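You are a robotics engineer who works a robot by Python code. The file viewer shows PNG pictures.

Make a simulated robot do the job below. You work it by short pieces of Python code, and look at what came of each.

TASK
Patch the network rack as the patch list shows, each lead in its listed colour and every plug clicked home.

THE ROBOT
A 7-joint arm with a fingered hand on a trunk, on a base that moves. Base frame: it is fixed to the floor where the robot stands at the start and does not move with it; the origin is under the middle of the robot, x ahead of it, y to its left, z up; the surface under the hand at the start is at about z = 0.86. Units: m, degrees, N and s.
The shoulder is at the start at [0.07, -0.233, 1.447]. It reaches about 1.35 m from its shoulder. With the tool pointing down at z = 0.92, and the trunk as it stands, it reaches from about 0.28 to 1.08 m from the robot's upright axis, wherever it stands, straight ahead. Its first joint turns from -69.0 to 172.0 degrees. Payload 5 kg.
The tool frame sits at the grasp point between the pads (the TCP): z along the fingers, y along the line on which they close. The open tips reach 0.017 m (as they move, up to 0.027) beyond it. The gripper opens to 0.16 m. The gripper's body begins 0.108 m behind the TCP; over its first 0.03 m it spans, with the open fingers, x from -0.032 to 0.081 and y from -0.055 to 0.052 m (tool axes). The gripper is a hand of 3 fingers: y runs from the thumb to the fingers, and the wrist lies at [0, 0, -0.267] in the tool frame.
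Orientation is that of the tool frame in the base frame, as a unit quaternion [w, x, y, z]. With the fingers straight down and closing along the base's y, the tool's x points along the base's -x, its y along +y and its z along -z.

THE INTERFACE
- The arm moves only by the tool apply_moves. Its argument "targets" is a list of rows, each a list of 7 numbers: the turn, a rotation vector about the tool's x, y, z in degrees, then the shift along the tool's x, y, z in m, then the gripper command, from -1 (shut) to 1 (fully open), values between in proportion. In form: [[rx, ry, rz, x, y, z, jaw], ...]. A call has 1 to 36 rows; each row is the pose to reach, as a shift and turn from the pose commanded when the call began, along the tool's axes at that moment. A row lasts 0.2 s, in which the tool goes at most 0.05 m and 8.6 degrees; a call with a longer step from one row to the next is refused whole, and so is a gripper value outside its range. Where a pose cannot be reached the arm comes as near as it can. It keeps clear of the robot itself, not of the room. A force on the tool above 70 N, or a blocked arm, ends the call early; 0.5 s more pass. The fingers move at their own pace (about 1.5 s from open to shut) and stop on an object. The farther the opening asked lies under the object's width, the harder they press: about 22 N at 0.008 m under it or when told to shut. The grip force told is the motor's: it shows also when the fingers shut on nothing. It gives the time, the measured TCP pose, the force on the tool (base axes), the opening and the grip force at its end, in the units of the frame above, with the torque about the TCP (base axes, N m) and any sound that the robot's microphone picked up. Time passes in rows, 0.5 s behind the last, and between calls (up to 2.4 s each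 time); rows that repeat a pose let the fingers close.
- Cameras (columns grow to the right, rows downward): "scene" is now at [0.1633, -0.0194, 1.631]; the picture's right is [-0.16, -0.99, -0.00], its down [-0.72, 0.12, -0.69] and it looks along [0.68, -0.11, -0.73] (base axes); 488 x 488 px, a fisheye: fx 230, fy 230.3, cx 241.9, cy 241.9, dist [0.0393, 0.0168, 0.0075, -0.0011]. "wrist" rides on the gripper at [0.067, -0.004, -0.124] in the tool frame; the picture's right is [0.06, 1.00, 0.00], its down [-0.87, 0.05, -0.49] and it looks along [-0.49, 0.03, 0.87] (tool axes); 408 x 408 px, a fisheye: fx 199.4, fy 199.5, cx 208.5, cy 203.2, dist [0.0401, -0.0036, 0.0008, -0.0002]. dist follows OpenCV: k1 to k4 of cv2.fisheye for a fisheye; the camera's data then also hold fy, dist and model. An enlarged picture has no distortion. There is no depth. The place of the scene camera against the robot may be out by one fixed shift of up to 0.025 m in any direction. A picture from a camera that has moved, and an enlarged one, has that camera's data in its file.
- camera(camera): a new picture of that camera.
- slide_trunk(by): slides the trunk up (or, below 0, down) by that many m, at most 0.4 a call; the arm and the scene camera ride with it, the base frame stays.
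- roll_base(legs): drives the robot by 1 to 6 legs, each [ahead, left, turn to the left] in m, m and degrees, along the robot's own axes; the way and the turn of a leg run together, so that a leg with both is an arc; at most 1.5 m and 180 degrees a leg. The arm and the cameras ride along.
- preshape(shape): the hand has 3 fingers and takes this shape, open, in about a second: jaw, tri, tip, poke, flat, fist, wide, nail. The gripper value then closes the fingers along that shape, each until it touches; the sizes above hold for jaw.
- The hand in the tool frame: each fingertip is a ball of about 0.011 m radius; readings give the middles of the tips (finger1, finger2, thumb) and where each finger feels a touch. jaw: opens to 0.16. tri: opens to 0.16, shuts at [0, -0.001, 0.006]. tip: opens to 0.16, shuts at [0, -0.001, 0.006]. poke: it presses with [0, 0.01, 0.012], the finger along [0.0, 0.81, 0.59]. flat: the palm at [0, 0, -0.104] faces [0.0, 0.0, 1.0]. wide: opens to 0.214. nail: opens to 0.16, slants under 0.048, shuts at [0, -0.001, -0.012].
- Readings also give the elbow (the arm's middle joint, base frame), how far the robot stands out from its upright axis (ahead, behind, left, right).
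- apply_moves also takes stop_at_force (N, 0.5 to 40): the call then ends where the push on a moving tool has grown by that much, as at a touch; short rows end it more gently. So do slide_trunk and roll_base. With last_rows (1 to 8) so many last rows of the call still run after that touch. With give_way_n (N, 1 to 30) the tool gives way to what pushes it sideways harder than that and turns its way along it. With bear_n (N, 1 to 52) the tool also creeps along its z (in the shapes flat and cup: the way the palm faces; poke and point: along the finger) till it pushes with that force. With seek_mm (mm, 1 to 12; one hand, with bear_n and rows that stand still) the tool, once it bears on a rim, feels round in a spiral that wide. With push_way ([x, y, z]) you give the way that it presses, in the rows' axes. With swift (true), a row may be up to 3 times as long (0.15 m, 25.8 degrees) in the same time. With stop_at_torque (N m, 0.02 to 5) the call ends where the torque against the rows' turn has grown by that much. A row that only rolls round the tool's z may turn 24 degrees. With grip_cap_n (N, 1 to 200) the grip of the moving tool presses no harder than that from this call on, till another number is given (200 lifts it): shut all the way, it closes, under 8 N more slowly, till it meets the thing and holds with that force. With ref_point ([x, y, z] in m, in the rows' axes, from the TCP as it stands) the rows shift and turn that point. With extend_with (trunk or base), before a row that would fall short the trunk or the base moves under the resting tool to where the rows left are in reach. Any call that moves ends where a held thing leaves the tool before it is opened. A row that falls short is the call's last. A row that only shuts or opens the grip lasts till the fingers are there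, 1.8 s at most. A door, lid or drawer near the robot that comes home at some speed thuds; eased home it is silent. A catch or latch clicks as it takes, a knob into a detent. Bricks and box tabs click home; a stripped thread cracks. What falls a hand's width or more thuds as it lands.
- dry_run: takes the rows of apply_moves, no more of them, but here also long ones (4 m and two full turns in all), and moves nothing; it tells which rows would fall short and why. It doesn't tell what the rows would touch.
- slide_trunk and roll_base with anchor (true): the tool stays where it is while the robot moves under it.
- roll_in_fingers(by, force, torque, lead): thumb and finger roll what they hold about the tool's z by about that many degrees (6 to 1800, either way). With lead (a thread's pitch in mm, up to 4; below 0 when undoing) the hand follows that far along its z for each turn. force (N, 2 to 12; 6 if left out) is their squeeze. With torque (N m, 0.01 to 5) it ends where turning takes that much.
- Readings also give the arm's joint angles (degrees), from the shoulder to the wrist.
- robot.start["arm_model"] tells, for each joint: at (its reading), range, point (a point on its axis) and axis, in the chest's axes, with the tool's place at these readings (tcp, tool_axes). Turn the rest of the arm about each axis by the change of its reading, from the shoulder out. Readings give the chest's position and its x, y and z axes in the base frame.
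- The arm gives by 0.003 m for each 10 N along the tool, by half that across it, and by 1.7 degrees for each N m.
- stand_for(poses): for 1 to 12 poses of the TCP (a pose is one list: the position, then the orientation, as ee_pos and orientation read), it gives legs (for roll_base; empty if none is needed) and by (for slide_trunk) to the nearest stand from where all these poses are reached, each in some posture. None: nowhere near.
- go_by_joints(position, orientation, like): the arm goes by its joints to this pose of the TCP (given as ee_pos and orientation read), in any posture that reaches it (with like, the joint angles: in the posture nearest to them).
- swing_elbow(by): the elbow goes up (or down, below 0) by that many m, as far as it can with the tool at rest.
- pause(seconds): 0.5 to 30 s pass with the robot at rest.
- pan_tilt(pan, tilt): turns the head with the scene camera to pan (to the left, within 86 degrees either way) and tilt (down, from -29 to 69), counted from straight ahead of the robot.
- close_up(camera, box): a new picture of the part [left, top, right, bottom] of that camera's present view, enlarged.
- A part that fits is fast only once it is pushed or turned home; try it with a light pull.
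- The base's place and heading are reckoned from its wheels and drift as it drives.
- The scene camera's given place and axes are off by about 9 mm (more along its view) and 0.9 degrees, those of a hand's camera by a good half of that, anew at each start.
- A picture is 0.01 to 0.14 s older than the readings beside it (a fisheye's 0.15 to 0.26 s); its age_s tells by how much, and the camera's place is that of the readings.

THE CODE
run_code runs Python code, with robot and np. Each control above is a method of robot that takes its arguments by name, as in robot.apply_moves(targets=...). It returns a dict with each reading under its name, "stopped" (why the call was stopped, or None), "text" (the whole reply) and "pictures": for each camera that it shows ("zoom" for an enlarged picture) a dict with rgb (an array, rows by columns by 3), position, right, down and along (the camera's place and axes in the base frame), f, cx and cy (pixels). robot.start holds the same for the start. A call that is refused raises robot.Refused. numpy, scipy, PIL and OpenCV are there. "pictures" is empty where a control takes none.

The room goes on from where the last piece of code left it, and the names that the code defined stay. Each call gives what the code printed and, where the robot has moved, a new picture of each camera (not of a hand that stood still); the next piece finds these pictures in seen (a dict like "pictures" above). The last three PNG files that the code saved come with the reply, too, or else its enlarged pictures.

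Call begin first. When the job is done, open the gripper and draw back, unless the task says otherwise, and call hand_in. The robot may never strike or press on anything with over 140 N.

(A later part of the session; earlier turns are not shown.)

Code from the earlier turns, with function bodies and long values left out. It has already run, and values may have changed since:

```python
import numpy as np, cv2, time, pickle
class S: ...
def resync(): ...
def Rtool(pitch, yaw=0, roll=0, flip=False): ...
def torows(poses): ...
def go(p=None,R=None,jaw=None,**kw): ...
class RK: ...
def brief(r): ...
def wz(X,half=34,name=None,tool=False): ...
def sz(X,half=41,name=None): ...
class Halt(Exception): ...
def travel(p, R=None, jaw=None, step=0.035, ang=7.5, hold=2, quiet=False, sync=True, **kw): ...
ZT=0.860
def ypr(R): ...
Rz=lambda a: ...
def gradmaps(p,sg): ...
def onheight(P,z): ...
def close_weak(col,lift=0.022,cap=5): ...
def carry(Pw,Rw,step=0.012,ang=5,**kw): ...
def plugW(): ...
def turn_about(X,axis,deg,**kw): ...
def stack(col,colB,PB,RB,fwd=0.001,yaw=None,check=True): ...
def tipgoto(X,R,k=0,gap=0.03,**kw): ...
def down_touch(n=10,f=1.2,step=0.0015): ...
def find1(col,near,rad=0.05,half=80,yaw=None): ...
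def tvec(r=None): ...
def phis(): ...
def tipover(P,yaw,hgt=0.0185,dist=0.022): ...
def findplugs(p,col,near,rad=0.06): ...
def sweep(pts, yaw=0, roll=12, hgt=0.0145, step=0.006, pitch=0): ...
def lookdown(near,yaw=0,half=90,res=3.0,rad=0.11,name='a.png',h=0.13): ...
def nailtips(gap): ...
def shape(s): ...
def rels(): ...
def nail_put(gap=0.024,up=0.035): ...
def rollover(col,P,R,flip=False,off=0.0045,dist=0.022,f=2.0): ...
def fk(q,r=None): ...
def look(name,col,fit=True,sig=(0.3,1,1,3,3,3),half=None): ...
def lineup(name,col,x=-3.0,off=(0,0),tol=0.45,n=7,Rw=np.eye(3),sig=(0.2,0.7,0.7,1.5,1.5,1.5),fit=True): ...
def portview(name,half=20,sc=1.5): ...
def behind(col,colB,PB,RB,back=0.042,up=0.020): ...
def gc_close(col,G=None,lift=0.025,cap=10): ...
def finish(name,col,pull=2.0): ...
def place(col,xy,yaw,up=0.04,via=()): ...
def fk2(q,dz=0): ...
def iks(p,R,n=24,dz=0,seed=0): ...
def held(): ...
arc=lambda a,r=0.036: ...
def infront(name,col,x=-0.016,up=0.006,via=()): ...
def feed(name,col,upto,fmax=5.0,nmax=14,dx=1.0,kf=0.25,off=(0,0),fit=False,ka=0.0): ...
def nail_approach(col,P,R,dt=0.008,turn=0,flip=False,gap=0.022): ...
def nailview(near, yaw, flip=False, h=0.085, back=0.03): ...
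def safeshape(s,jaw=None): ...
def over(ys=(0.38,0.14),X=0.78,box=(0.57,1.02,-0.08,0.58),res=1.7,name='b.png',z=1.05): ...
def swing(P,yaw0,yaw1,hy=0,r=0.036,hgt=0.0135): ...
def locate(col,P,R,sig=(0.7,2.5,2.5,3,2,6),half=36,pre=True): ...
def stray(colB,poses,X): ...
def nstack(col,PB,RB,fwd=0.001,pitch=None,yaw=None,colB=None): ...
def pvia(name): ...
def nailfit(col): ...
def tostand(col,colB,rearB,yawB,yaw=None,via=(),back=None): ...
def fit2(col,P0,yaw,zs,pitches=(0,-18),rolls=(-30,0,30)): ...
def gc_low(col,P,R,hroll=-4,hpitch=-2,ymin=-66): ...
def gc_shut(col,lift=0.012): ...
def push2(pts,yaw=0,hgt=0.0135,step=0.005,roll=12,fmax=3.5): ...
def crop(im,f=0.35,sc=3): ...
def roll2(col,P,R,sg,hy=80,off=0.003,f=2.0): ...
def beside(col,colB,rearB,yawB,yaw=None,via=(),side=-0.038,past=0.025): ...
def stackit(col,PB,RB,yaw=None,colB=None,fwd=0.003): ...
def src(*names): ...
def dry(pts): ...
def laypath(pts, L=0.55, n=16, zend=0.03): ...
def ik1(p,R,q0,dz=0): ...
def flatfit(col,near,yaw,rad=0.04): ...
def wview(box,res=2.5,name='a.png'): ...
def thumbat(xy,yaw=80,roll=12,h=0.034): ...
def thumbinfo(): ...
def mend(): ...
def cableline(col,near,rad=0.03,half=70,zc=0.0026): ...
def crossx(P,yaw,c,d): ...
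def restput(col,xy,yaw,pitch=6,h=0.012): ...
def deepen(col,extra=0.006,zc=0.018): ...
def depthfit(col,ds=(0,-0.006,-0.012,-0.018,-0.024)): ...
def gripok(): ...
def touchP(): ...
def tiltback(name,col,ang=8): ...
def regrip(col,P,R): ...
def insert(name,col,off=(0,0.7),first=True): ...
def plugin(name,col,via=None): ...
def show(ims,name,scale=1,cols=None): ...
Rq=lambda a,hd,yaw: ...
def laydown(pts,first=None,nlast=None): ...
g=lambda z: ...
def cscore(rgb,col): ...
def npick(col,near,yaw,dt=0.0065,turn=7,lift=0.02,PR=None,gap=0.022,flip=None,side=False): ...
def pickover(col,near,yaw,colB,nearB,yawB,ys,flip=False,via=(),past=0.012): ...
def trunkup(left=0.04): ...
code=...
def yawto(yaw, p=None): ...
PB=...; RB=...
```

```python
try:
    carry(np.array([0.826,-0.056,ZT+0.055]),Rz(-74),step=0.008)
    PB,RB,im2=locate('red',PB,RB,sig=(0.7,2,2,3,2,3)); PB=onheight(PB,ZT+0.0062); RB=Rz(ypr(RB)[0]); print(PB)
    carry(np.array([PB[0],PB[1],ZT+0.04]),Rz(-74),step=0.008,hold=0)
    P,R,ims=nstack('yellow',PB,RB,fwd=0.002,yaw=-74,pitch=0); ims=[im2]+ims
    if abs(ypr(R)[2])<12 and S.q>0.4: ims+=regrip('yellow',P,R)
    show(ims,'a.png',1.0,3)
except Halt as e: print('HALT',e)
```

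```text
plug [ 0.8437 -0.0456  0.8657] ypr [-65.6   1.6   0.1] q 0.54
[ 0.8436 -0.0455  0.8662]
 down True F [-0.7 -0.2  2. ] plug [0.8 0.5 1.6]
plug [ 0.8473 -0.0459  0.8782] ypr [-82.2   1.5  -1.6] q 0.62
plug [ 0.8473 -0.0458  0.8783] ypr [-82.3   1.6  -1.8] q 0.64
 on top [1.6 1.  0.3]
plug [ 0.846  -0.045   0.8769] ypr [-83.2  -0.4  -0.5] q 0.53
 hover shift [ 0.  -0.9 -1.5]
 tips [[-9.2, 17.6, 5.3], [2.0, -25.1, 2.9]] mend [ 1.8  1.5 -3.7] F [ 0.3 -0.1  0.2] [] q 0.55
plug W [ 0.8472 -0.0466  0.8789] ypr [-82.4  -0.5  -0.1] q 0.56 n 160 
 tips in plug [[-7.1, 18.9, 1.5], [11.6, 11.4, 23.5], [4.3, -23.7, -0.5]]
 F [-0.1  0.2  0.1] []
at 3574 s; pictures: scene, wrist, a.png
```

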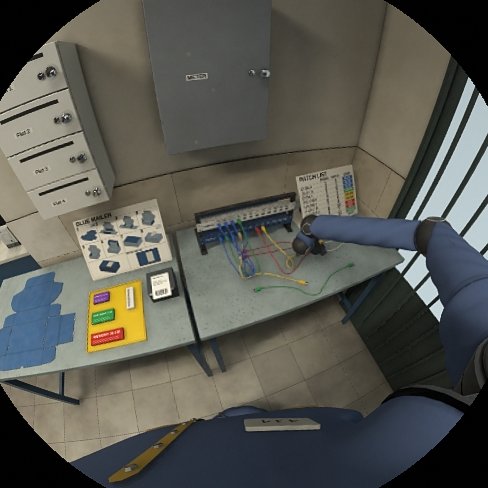

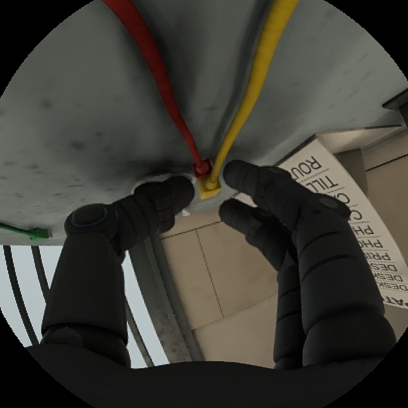

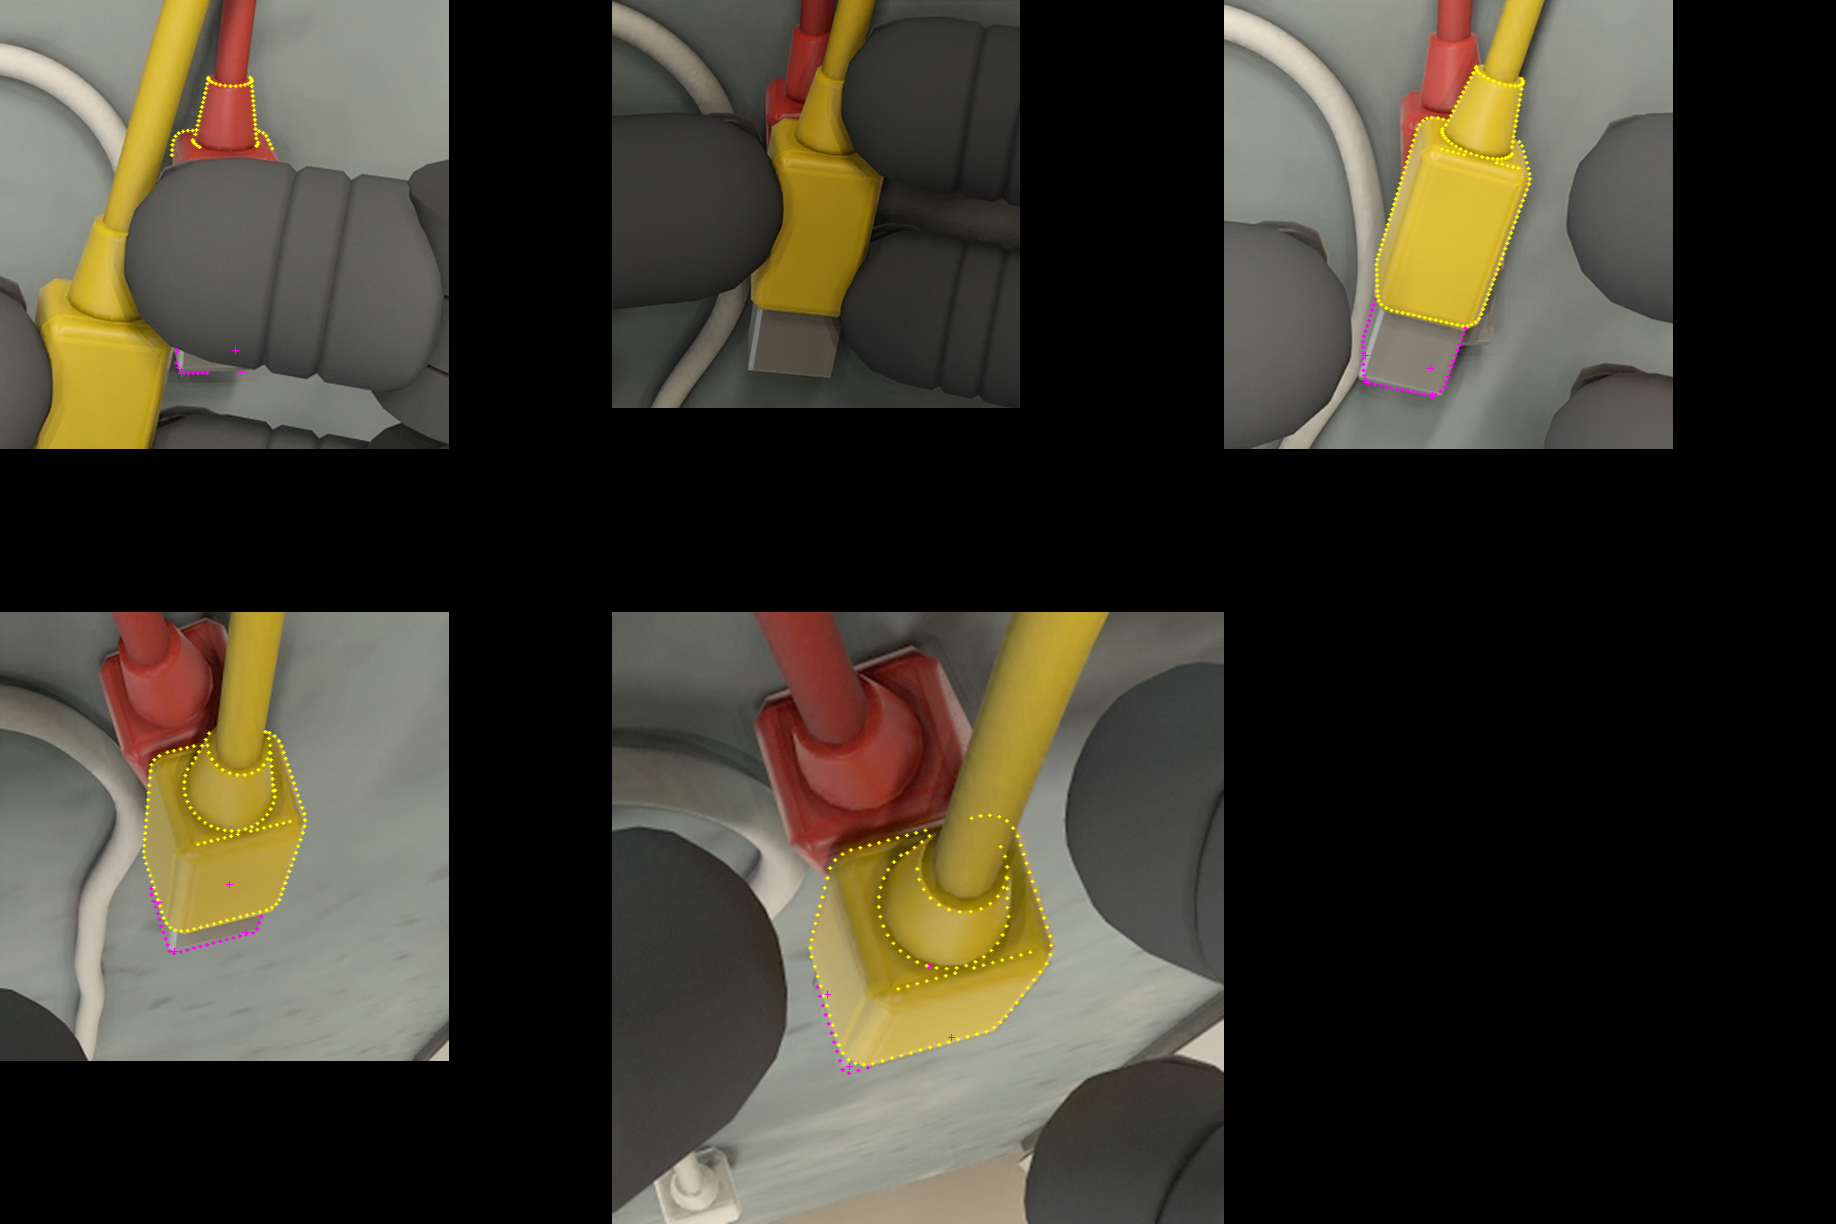

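```python
try:
    res=plugin('P6','yellow',via=[(0.86,-0.01,0.96,-55),(0.88,0.08,1.02,-20),(0.89,0.2,1.03,0)])
except Halt as e: print('HALT',e)
```

```text
before [[-7.1, 18.9, 1.5], [11.6, 11.4, 23.5], [4.3, -23.7, -0.5]]
 shut p=[ 0.842  -0.0461  0.8884] F=[-0.1 -0.1  0.3] M=[-0.02 -0.04  0.03] gap=0.0007 g=6.9 elbY=-0.06 stop=None [[-4.4, -4.8, 2.0], [7.1, -3.1, 11.0], [2.6, 8.5, 4.2]]
plug W [ 0.849  -0.046   0.8797] ypr [-83.7  -1.2  -5.8] q 0.60 n 77 
 tips in plug [[-5.6, 11.6, -0.3], [12.1, -5.3, 19.0], [4.0, -17.5, 0.1]]
 lifted p=[ 0.8416 -0.0471  0.9104] F=[ 0.1 -0.2  0.5] M=[ 0.02 -0.02  0.01] gap=0.0006 g=9.0 elbY=-0.06 stop=None [[-4.4, -5.5, 0.5], [5.6, -3.5, 11.2], [3.5, 9.1, 3.5]]
plug W [ 0.8489 -0.0472  0.9018] ypr [-83.8  -0.6  -7.5] q 0.64 n 66 
 tips in plug [[-5.7, 11.4, -0.1], [11.5, -6.3, 17.4], [3.8, -17.7, -0.4]]
 front [-13.5  -0.8   0.1] [ 0.4 -0.5 -1.6] p=[0.9488 0.2549 1.0214] F=[-0.2  0.  -0.2] M=[-0.01 -0.04  0.02] gap=0.0007 g=10.1 elbY=-0.10 stop=None [[-4.8, -5.1, 1.1], [5.2, -3.3, 11.6], [2.6, 9.1, 3.6]] q 0.61
  line [-13.5  -0.9   0.1] [ 0.4 -0.5 -1.7] F [-0.2  0.  -0.2] reg 15 q 0.61
  line [-6.4 -0.  -0.1] [-0.2  0.6 -0.3] F [ 0.2 -0.  -0.1] reg 15 q 0.62
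  line [-4.6  0.2 -0.7]
  line [-5.1  0.6 -1.9] [-0.4  3.1 -0.4] F [-0.1 -0.1 -0.2] reg 17 q 0.63
  line [-3.   0.9  1.5] [ 0.9 -0.1 -0.3] F [-0.1  0.1 -0.4] reg 18 q 0.62
  line [-3.   0.9  1.7] [ 1.  -0.1 -0.4] F [ 0.1 -0.1 -0.6] reg 16 q 0.62
  line [-3.   0.   1.9] [ 1.  -0.1 -0.5] F [ 0.1 -0.1 -0.6] reg 18 q 0.62
  line [-2.5  0.   0.6]
  feed mm/N -2.5/-0.1 -0.5/0.4 1.2/0.1 1.3/0.3 1.9/0.6 2.6/1.3 3.0/2.5 3.8/3.1 5.4/3.0 -> deep nose [5.4 0.6 0.5] [ 0.8 -0.3 -0.3] F [-3.   0.   0.4] []
  feed mm/N 6.8/5.1 7.2/6.4 7.7/7.1 8.4/8.8 8.6/10.1 9.4/12.1 12.6/9.2 -> snap nose [12.6  1.   0.4] [-0.2  0.2 -0.3] F [-9.2 -1.1  0.7] ['heard: snap']
 pull 5.7 N nose [11.3  1.6  0.4] after 7 steps []
plug [0.9748 0.2641 1.0151] ypr [ 0.3  1.3 -1. ] q 0.62
 seated rear [-25.2  -0.1   1.1] [-0.2  0.1  0.4]
done
at 3622 s; pictures: scene, wrist, a.png
```

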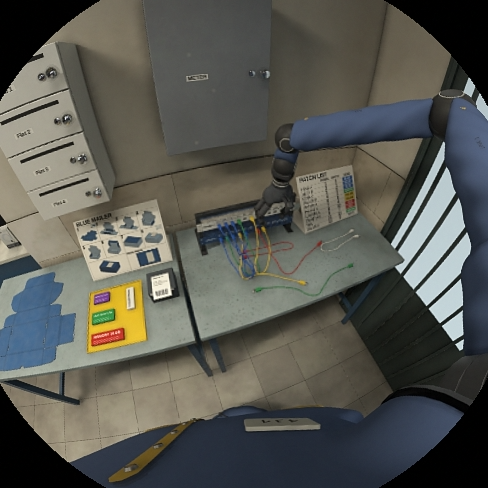

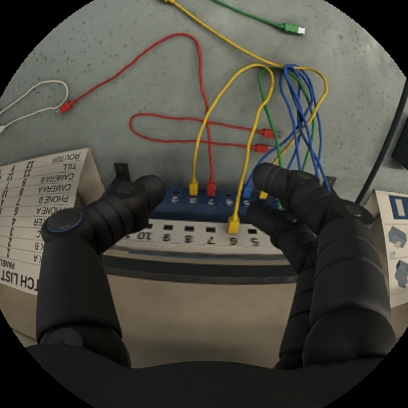

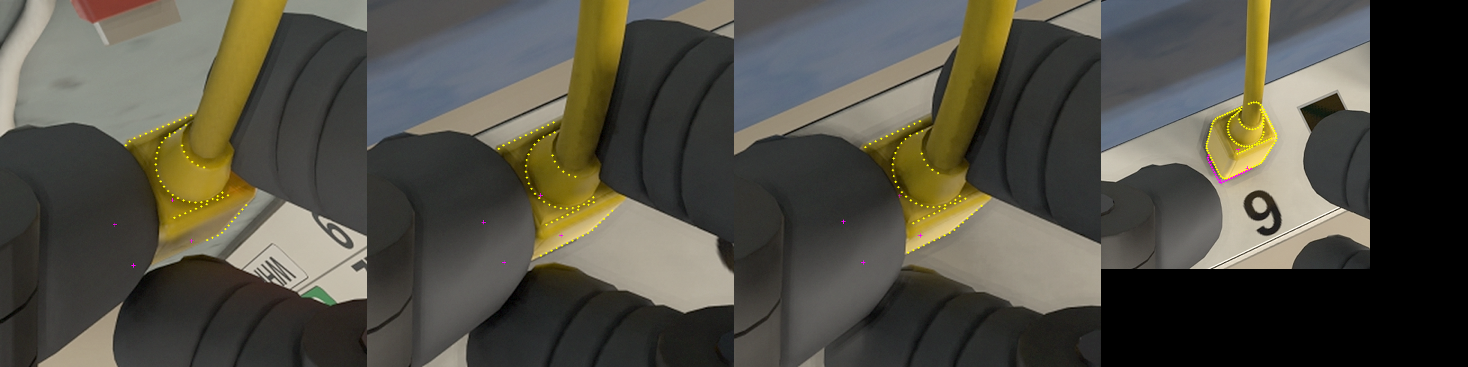

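```python
im=over(ys=(0.30,0.06,-0.18),X=0.76,box=(0.57,1.0,-0.40,0.52),res=2.0,z=1.12)
```

```text
at 3627 s; pictures: scene, wrist, b.png
```

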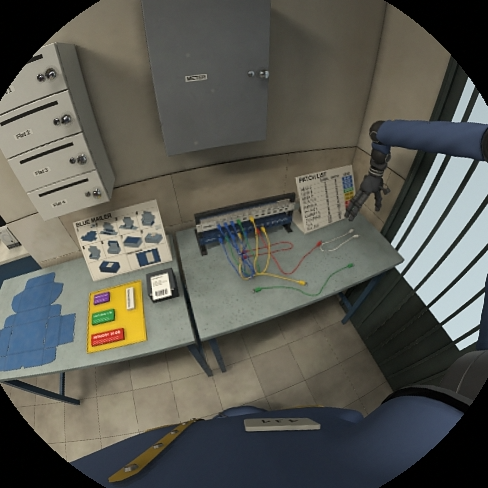

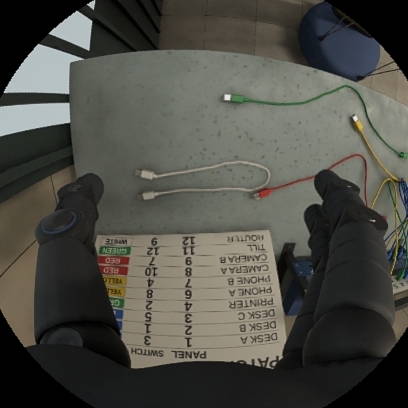

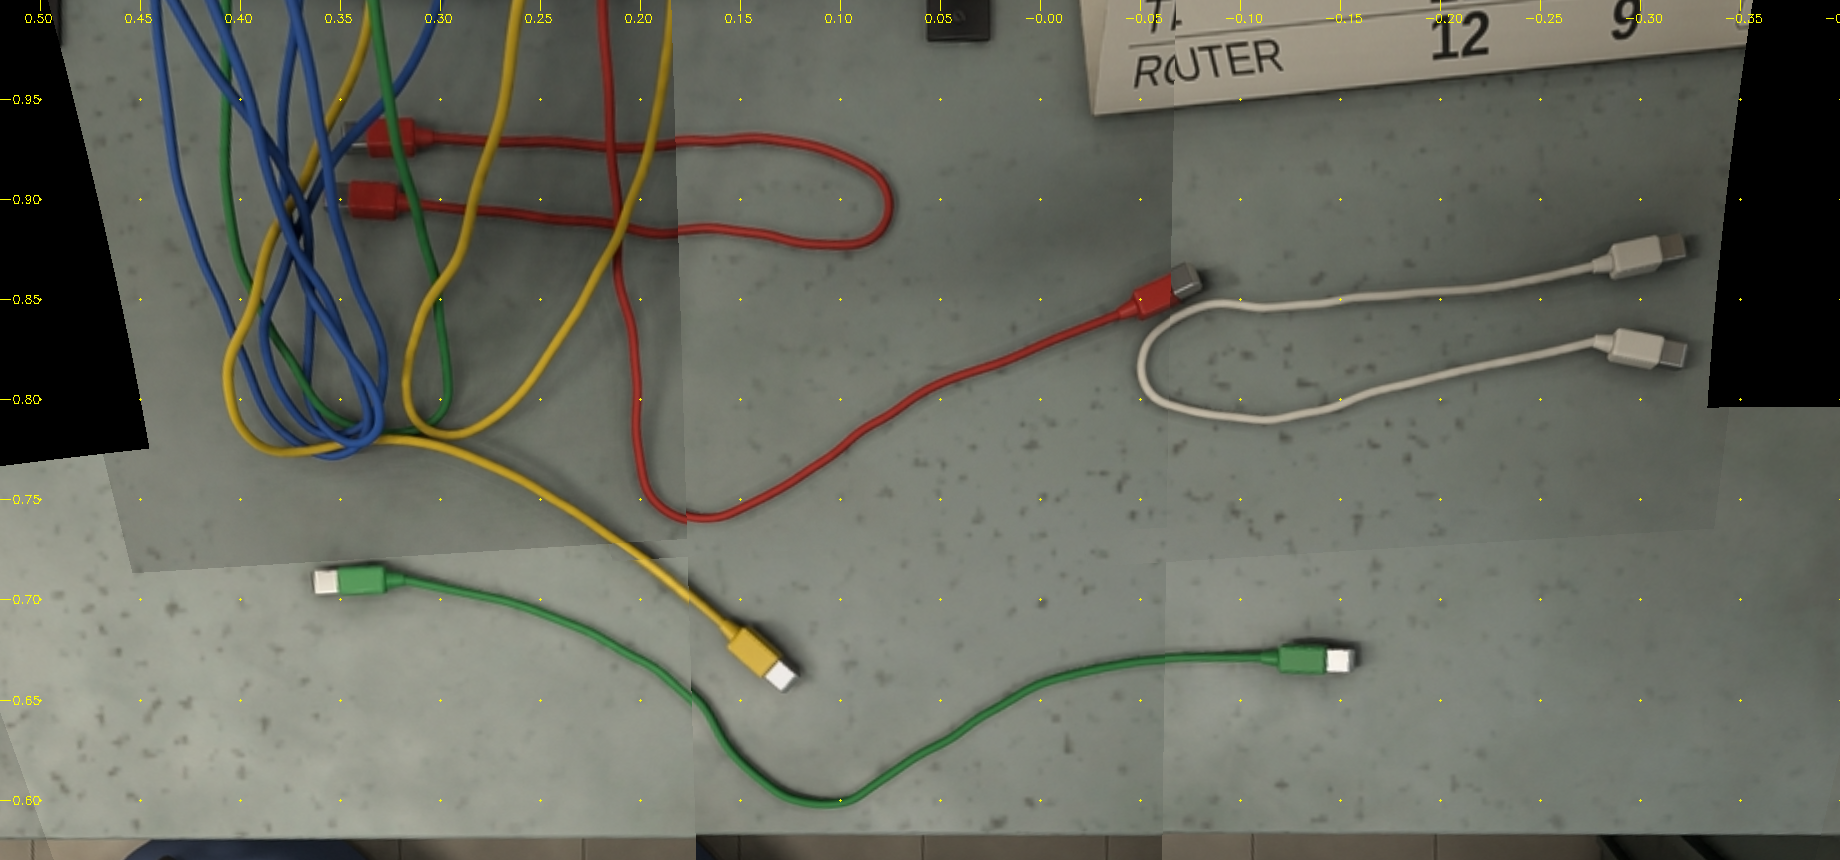

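```python
travel([0.74,0.2,1.12],Rtool(0),quiet=True,hold=0); travel([0.76,0.35,1.04],Rtool(-12),quiet=True)
show([wz([0.78,0.35,0.87],42),sz([0.78,0.35,0.87],18)],'a.png',1.8)
```

```text
at 3632 s; pictures: scene, wrist, a.png
```

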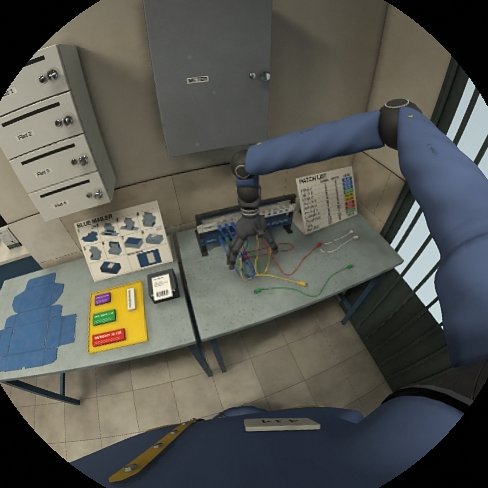

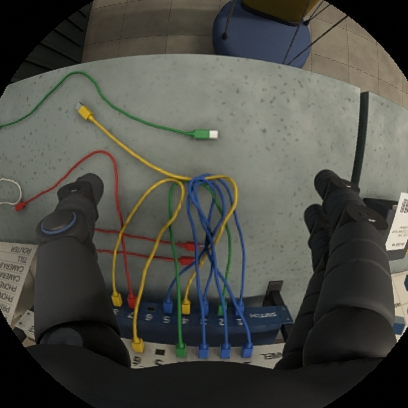

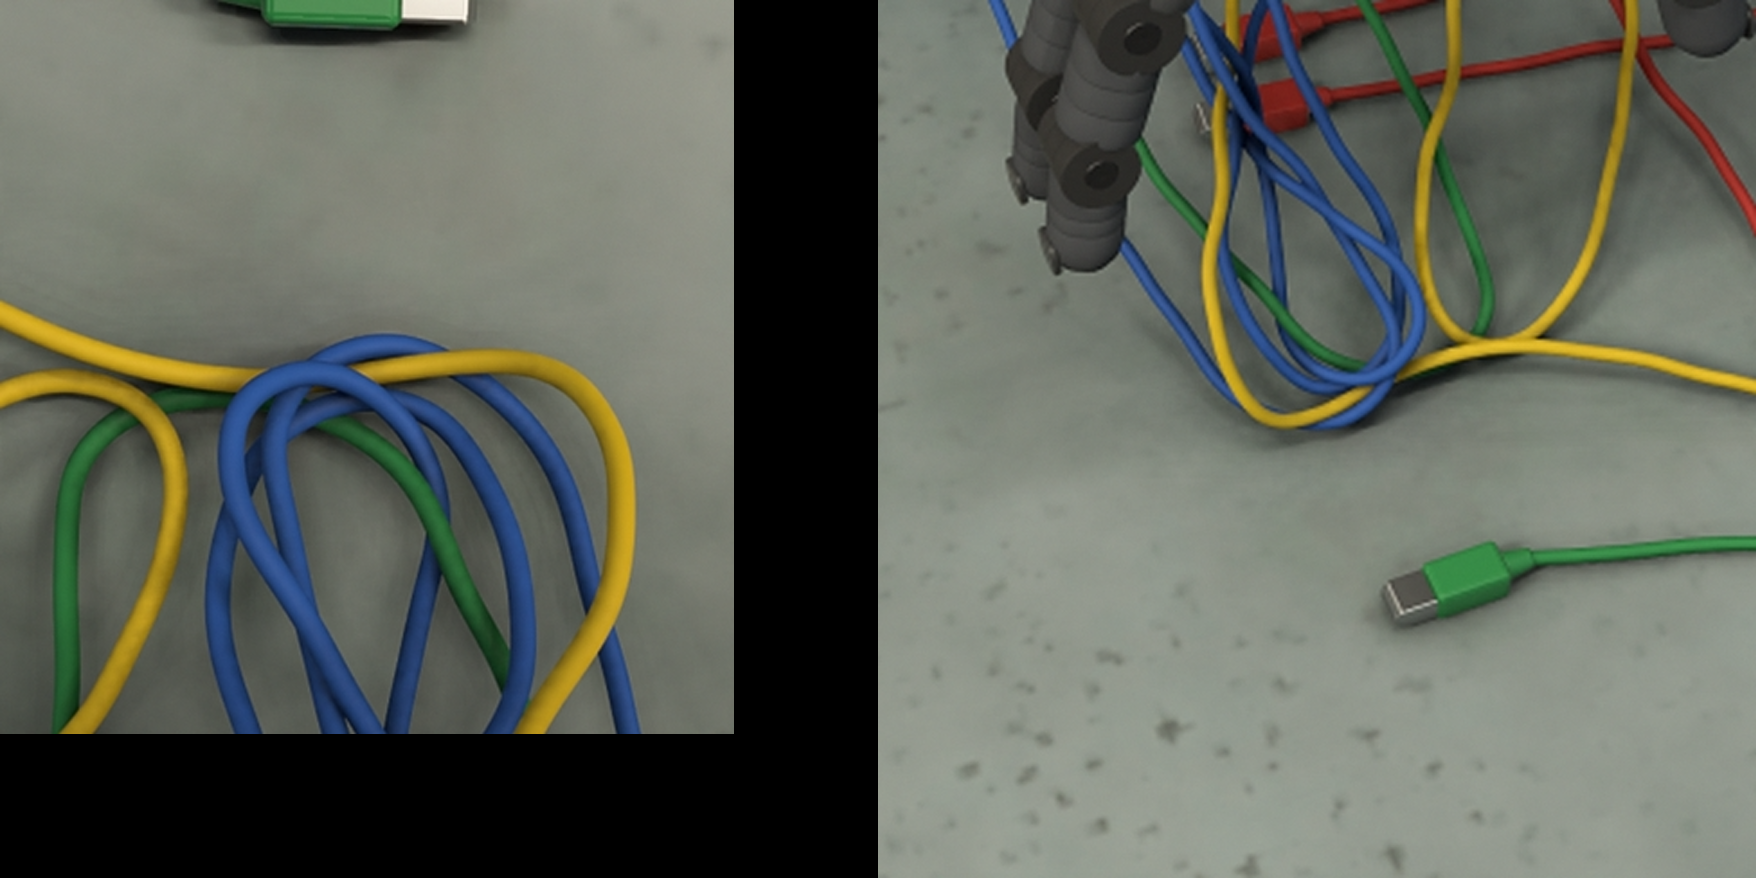

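```python
import time
r=over(ys=(0.36,0.12,-0.12,-0.3),X=0.76,box=(0.57,1.02,-0.42,0.56),res=1.25,z=1.12)
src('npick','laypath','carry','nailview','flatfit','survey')
```

```text
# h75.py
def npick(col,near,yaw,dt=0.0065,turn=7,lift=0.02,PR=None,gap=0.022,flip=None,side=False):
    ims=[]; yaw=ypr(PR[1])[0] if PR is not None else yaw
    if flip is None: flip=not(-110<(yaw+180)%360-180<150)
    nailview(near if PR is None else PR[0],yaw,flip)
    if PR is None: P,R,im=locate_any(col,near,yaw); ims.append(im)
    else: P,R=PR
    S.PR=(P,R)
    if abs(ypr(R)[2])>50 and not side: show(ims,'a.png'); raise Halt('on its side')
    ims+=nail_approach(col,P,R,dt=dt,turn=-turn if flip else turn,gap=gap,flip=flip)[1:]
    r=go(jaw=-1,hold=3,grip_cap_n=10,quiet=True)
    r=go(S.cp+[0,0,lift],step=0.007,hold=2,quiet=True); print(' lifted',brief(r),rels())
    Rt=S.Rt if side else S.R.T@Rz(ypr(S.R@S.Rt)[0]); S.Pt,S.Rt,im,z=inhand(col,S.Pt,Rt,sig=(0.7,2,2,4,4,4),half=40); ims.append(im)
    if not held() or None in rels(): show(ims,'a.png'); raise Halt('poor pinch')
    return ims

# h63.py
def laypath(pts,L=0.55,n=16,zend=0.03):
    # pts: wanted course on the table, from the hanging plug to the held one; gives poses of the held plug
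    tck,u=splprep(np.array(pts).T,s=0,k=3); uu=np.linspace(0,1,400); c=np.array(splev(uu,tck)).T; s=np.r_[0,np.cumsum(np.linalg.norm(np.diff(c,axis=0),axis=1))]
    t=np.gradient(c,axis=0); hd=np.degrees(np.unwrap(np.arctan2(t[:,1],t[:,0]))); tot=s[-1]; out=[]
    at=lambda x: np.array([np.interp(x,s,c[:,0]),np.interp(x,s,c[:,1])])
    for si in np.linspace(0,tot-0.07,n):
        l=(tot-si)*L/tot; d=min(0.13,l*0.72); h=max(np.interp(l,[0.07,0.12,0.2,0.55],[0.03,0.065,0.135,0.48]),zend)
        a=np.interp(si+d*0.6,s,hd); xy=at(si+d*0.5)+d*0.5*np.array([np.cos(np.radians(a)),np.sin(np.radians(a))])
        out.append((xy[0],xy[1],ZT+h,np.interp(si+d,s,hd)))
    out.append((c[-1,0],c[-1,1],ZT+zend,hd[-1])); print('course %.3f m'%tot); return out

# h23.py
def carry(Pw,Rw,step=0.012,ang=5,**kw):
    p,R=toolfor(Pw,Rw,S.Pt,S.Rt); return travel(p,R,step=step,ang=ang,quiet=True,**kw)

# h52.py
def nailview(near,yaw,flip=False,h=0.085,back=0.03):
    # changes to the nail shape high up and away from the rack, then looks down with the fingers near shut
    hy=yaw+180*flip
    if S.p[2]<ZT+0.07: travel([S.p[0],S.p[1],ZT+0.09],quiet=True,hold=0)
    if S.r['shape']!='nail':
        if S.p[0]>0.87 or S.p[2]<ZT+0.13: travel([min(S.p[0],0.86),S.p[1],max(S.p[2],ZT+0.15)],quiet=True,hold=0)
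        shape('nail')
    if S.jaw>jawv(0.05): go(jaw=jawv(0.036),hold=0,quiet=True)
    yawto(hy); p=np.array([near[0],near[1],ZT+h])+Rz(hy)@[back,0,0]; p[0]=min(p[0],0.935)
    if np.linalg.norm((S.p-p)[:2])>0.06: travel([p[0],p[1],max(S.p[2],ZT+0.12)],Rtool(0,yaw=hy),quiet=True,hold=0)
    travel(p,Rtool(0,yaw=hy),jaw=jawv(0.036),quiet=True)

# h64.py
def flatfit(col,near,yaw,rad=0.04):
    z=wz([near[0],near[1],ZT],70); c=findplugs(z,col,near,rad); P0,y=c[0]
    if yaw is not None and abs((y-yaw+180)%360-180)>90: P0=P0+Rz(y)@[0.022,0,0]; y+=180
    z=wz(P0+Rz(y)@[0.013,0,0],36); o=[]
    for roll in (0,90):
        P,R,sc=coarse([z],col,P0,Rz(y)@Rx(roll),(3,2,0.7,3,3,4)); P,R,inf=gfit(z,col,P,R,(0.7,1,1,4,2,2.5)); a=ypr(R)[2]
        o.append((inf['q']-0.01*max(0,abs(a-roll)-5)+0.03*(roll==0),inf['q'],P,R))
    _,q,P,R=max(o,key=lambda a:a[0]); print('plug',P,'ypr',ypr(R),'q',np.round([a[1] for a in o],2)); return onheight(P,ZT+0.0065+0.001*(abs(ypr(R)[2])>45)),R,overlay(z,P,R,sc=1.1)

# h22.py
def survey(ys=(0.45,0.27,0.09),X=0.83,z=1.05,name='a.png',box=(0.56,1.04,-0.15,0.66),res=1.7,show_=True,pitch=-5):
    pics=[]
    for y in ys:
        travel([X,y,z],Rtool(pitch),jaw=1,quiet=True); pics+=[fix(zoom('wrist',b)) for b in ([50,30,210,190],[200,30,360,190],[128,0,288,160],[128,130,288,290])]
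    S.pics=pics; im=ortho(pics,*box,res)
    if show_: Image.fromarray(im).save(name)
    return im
at 3640 s; pictures: scene, wrist, b.png
```

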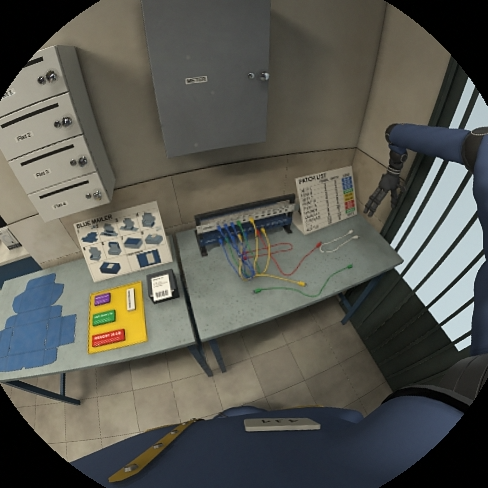

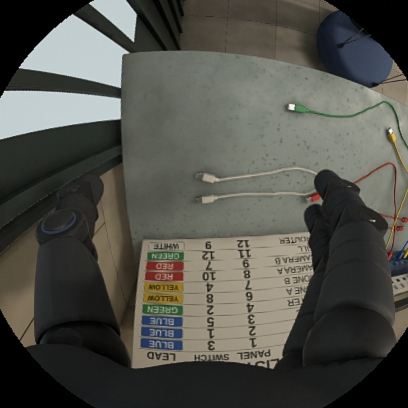

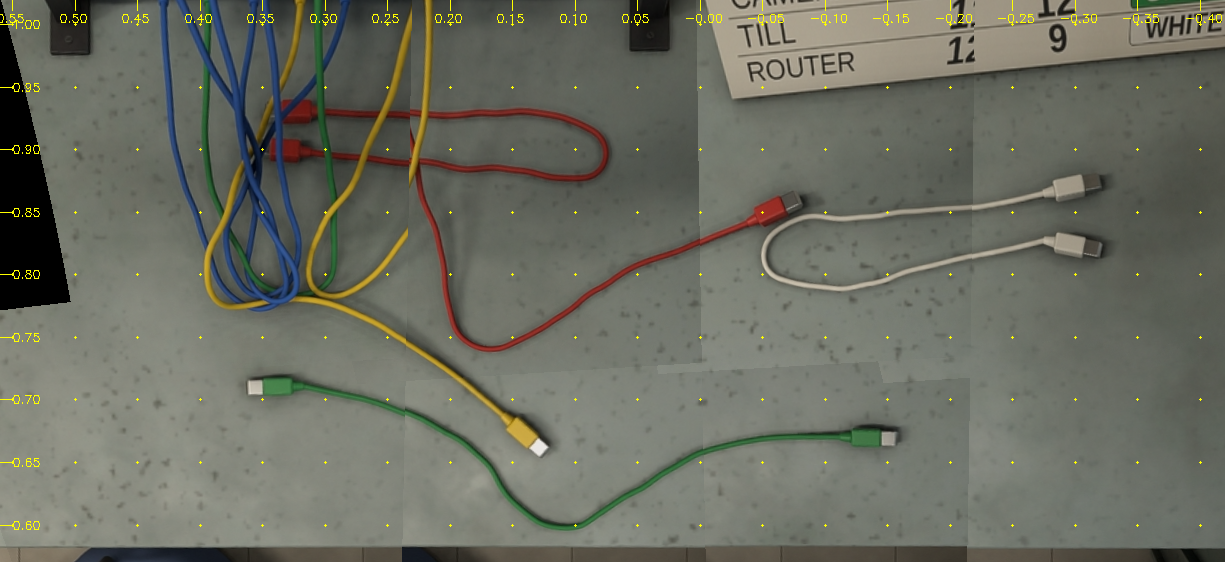

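```python
trunkup()
ims=npick('green',(0.67,-0.13),-91)
print(plugW()[0])
carry(np.array([0.645,-0.15,ZT+0.028]),Rz(-92),step=0.012,hold=0)
carry(np.array([0.635,-0.26,ZT+0.028]),Rz(-90),step=0.012)
ims.append(sz([0.70,0.10,ZT],260)['rgb'] if isinstance(sz([0.70,0.10,ZT],260),dict) else sz([0.70,0.10,ZT],260))
show(ims[-2:],'a.png')
```

```text
plug [ 0.6709 -0.1194  0.8661] ypr [-91.6   0.8  -1.6] q [0.64 0.57]
plug [ 0.6702 -0.1197  0.8666] ypr [-91.1   0.8   1.1] q 0.55
 down True F [-0.7  0.2  4. ] [ 9.1 10.3 11.2]
 lifted p=[ 0.6712 -0.1248  0.8763] F=[0.3 0.  0. ] M=[0.   0.02 0.01] gap=0.0074 g=10.4 elbY=-0.15 stop=None [[-0.5, -7.9, 3.6], [0.7, -8.4, -0.3], [-2.8, 9.4, 1.5]]
plug W [ 0.6711 -0.1177  0.8856] ypr [-90.7   2.1  -1.2] q 0.52 n 116 
 tips in plug [[-9.7, 10.4, 2.7], [20.8, 14.9, 3.6], [8.2, -17.2, 4.0]]
[ 0.6711 -0.1177  0.8856]
Traceback (most recent call last):
  File "code280", line 6, in <module>
    ims.append(sz([0.70,0.10,ZT],260)['rgb'] if isinstance(sz([0.70,0.10,ZT],260),dict) else sz([0.70,0.10,ZT],260))
                                                           ~~^^^^^^^^^^^^^^^^^^^^
Refused: -32 is not a number from 0 to 488
at 3669 s; pictures: scene, wrist, 6058_zoom.png, 6065_zoom.png, 6068_zoom.png
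```

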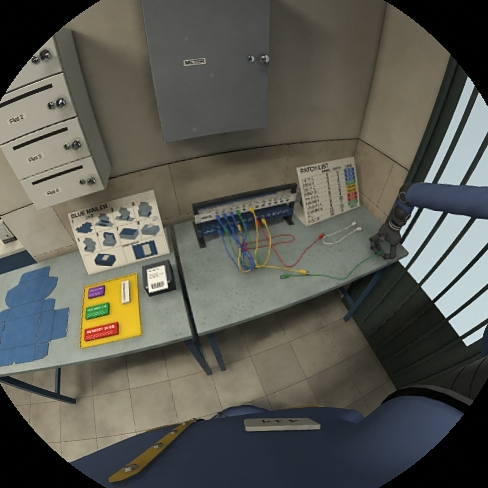

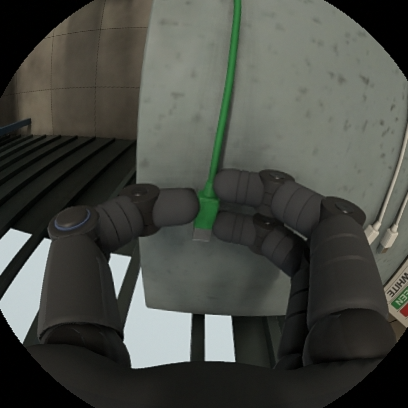

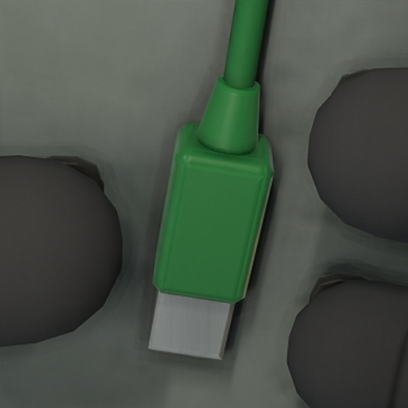

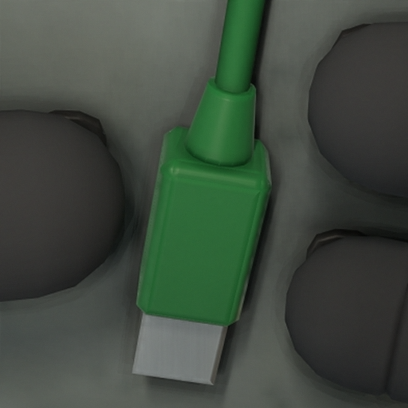

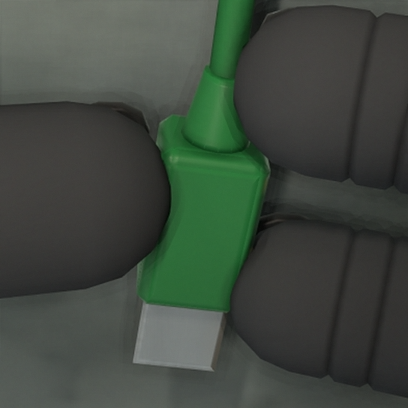

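```python
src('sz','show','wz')
z=sz([0.75,0.10,ZT],60); print(type(z))
show([z],'a.png')
```

```text
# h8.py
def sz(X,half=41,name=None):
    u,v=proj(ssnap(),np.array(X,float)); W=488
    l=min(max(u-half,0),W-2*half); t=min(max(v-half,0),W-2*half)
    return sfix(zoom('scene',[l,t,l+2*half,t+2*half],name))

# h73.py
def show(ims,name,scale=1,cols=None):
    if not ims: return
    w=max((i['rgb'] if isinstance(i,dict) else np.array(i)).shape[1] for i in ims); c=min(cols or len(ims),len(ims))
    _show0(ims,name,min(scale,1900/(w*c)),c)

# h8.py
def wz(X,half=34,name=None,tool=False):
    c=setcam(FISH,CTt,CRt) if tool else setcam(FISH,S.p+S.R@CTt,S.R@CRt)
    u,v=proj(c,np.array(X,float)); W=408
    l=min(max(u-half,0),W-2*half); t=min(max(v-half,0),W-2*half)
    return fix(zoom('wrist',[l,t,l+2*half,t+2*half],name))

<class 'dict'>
at 3669 s; pictures: a.png
```

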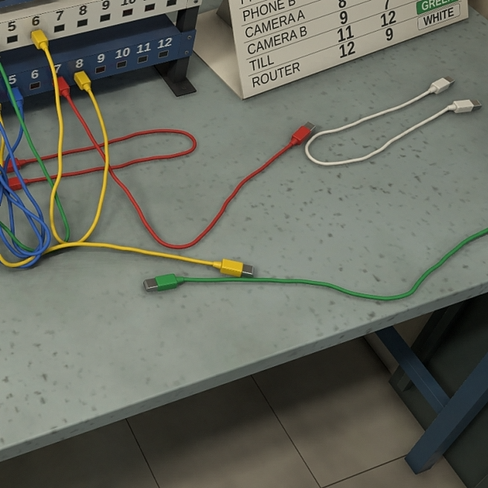

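```python
carry(np.array([0.64,-0.375,ZT+0.028]),Rz(-88),step=0.01)
z=sz([0.72,0.10,ZT],50)
show([z],'a.png'); print(brief(S.r))
```

```text
p=[ 0.6418 -0.3833  0.8781] F=[ 0.  -0.2 -0.2] M=[-0.03  0.03 -0.04] gap=0.0074 g=10.1 elbY=-0.15 stop=None
at 3675 s; pictures: scene, wrist, a.png
```

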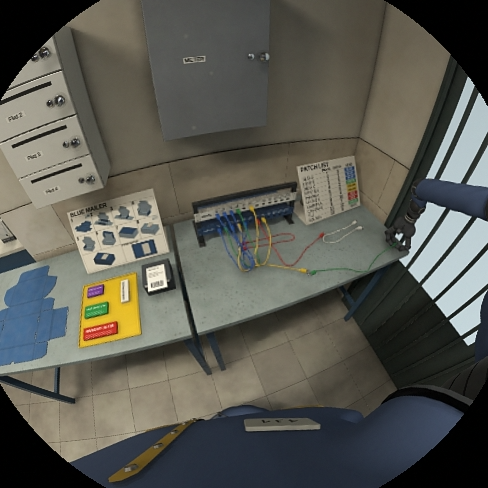

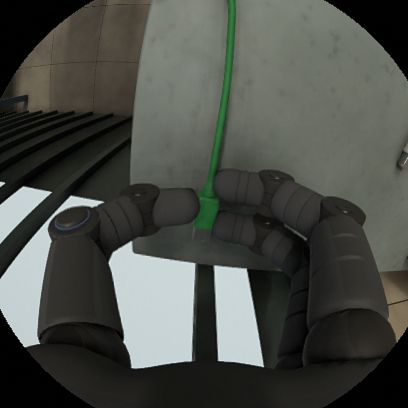

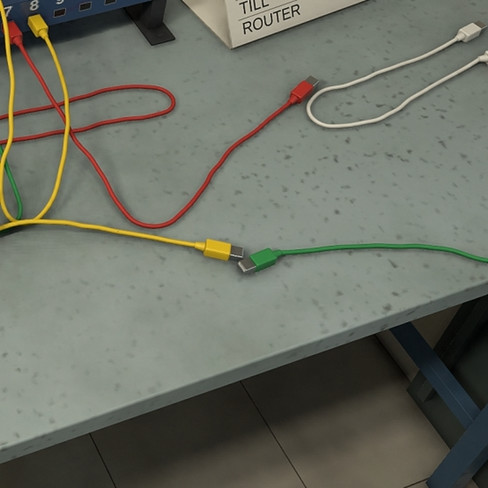

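```python
P,R,im=place('green',(0.645,-0.388),-88,up=0.022)
S.G2a=(P,R)
r=over(ys=(0.28,0.1),X=0.70,box=(0.57,0.90,-0.10,0.45),res=2.0,z=1.08)
```

```text
plug [ 0.6492 -0.3879  0.8665] ypr [-88.7   1.7  -1.1] q 0.54
at 3702 s; pictures: scene, wrist, b.png
```

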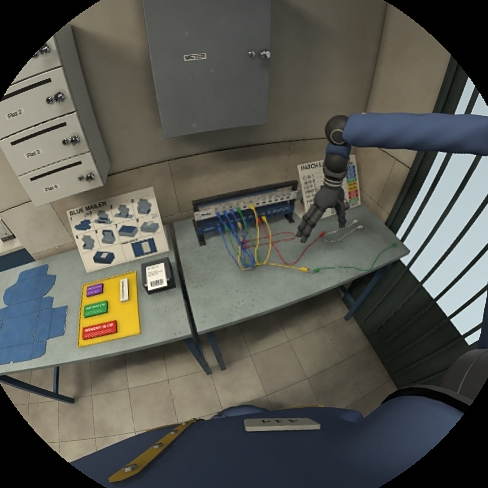

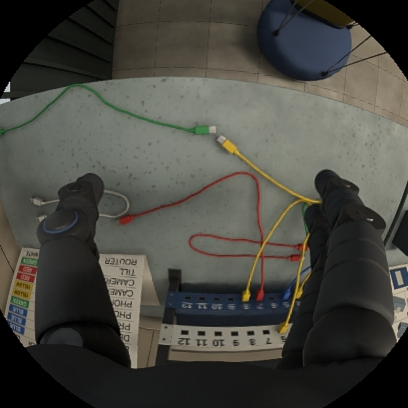

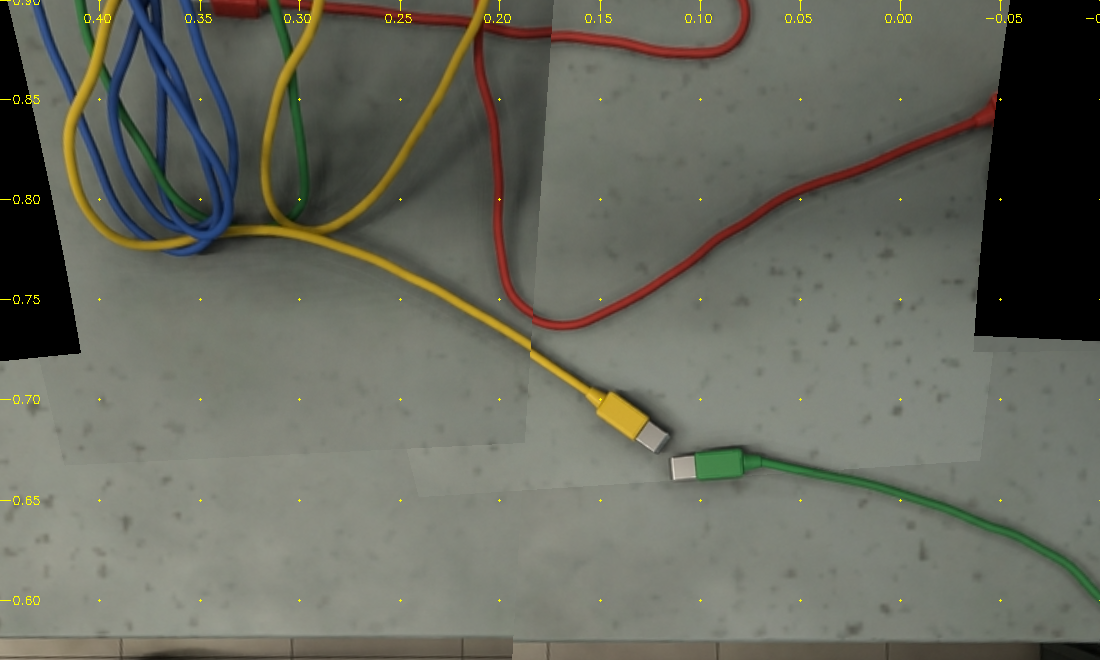

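```python
ims=npick('yellow',(0.69,0.138),-125,flip=False)
carry(np.array([0.68,0.17,ZT+0.05]),Rz(-125),step=0.012,hold=0)
carry(np.array([0.615,0.23,ZT+0.05]),Rz(-120),step=0.012)
z=sz([0.76,0.25,ZT],45)
show([ims[0],ims[-1],z],'a.png'); print(brief(S.r))
```

```text
plug [0.7012 0.1481 0.8662] ypr [-125.4    0.5   -0.2] q [0.69 0.7 ]
plug [0.7009 0.1472 0.8671] ypr [-125.3    3.3   -0.7] q 0.66
 down True F [0.1 0.3 3.2] [10.5  9.3 11.5]
 lifted p=[0.6976 0.1419 0.8789] F=[ 0.3  0.4 -0. ] M=[ 0.02 -0.01  0.04] gap=0.0077 g=10.1 elbY=-0.10 stop=None [[-0.2, -7.7, 3.1], [0.9, -9.1, 0.6], [-1.4, 9.5, 1.8]]
plug W [0.7018 0.1478 0.8881] ypr [-126.     3.    -2.6] q 0.58 n 118 
 tips in plug [[-9.6, 10.8, 3.0], [20.2, 15.9, 4.1], [9.4, -16.3, 4.7]]
p=[0.6107 0.2242 0.904 ] F=[-0.1 -0.2 -0. ] M=[-0.01  0.01  0.  ] gap=0.0077 g=9.9 elbY=-0.09 stop=None
at 3727 s; pictures: scene, wrist, a.png
```

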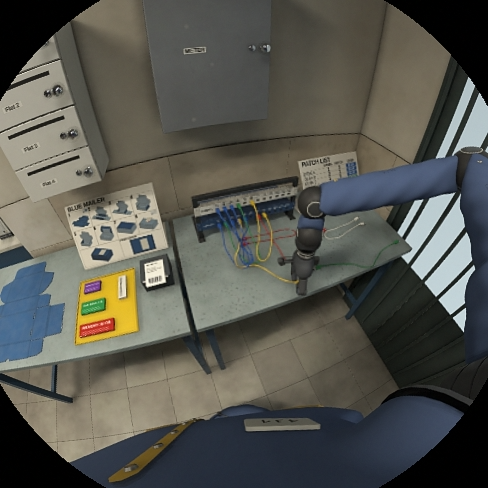

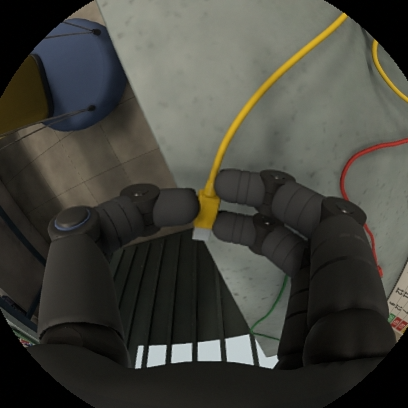

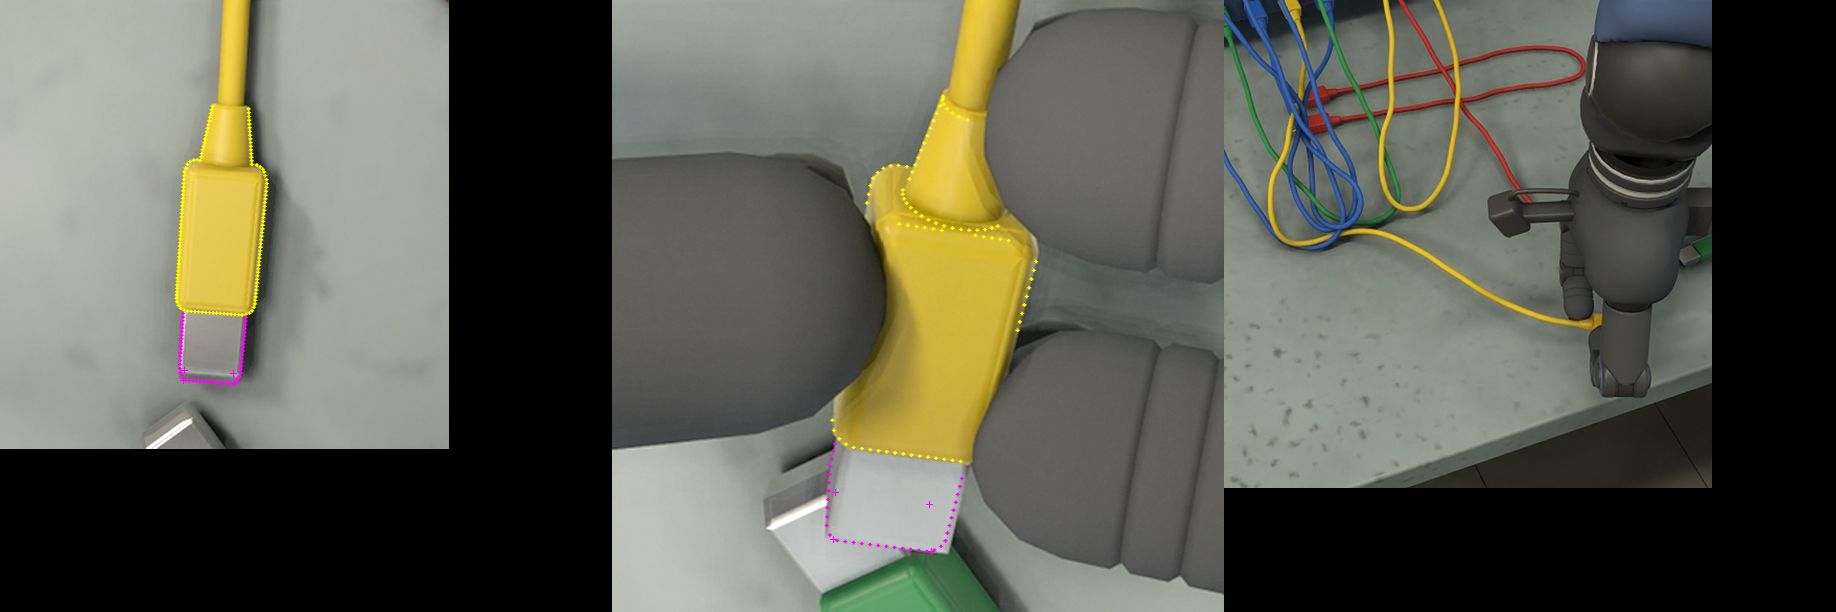

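```python
carry(np.array([0.585,0.29,ZT+0.06]),Rz(-132),step=0.012,hold=0)
carry(np.array([0.555,0.30,ZT+0.06]),Rz(-134),step=0.008)
z=sz([0.76,0.30,ZT],40)
show([z],'a.png',1.5); print(brief(S.r))
```

```text
p=[0.6049 0.2363 0.9045] F=[-0.2 -0.3 -0.6] M=[-0.01 -0.01 -0.03] gap=0.0076 g=10.3 elbY=-0.10 stop=None ['touch: [[0.0142, 0.0048, -0.0094], [-0.0139, 0.0047, -0.0126], [-0.0024, -0.0064, -0.0118]]', 'out of reach, approached as far as the arm can: row 2 (row 2: joint 5, 7 at its end (1 is at the shoulder); short by 0.01 m and 2.0 degrees)']
Traceback (most recent call last):
  File "code285", line 1, in <module>
    carry(np.array([0.585,0.29,ZT+0.06]),Rz(-132),step=0.012,hold=0)
    ~~~~~^^^^^^^^^^^^^^^^^^^^^^^^^^^^^^^^^^^^^^^^^^^^^^^^^^^^^^^^^^^
Halt: fell short
at 3728 s; pictures: scene, wrist
```

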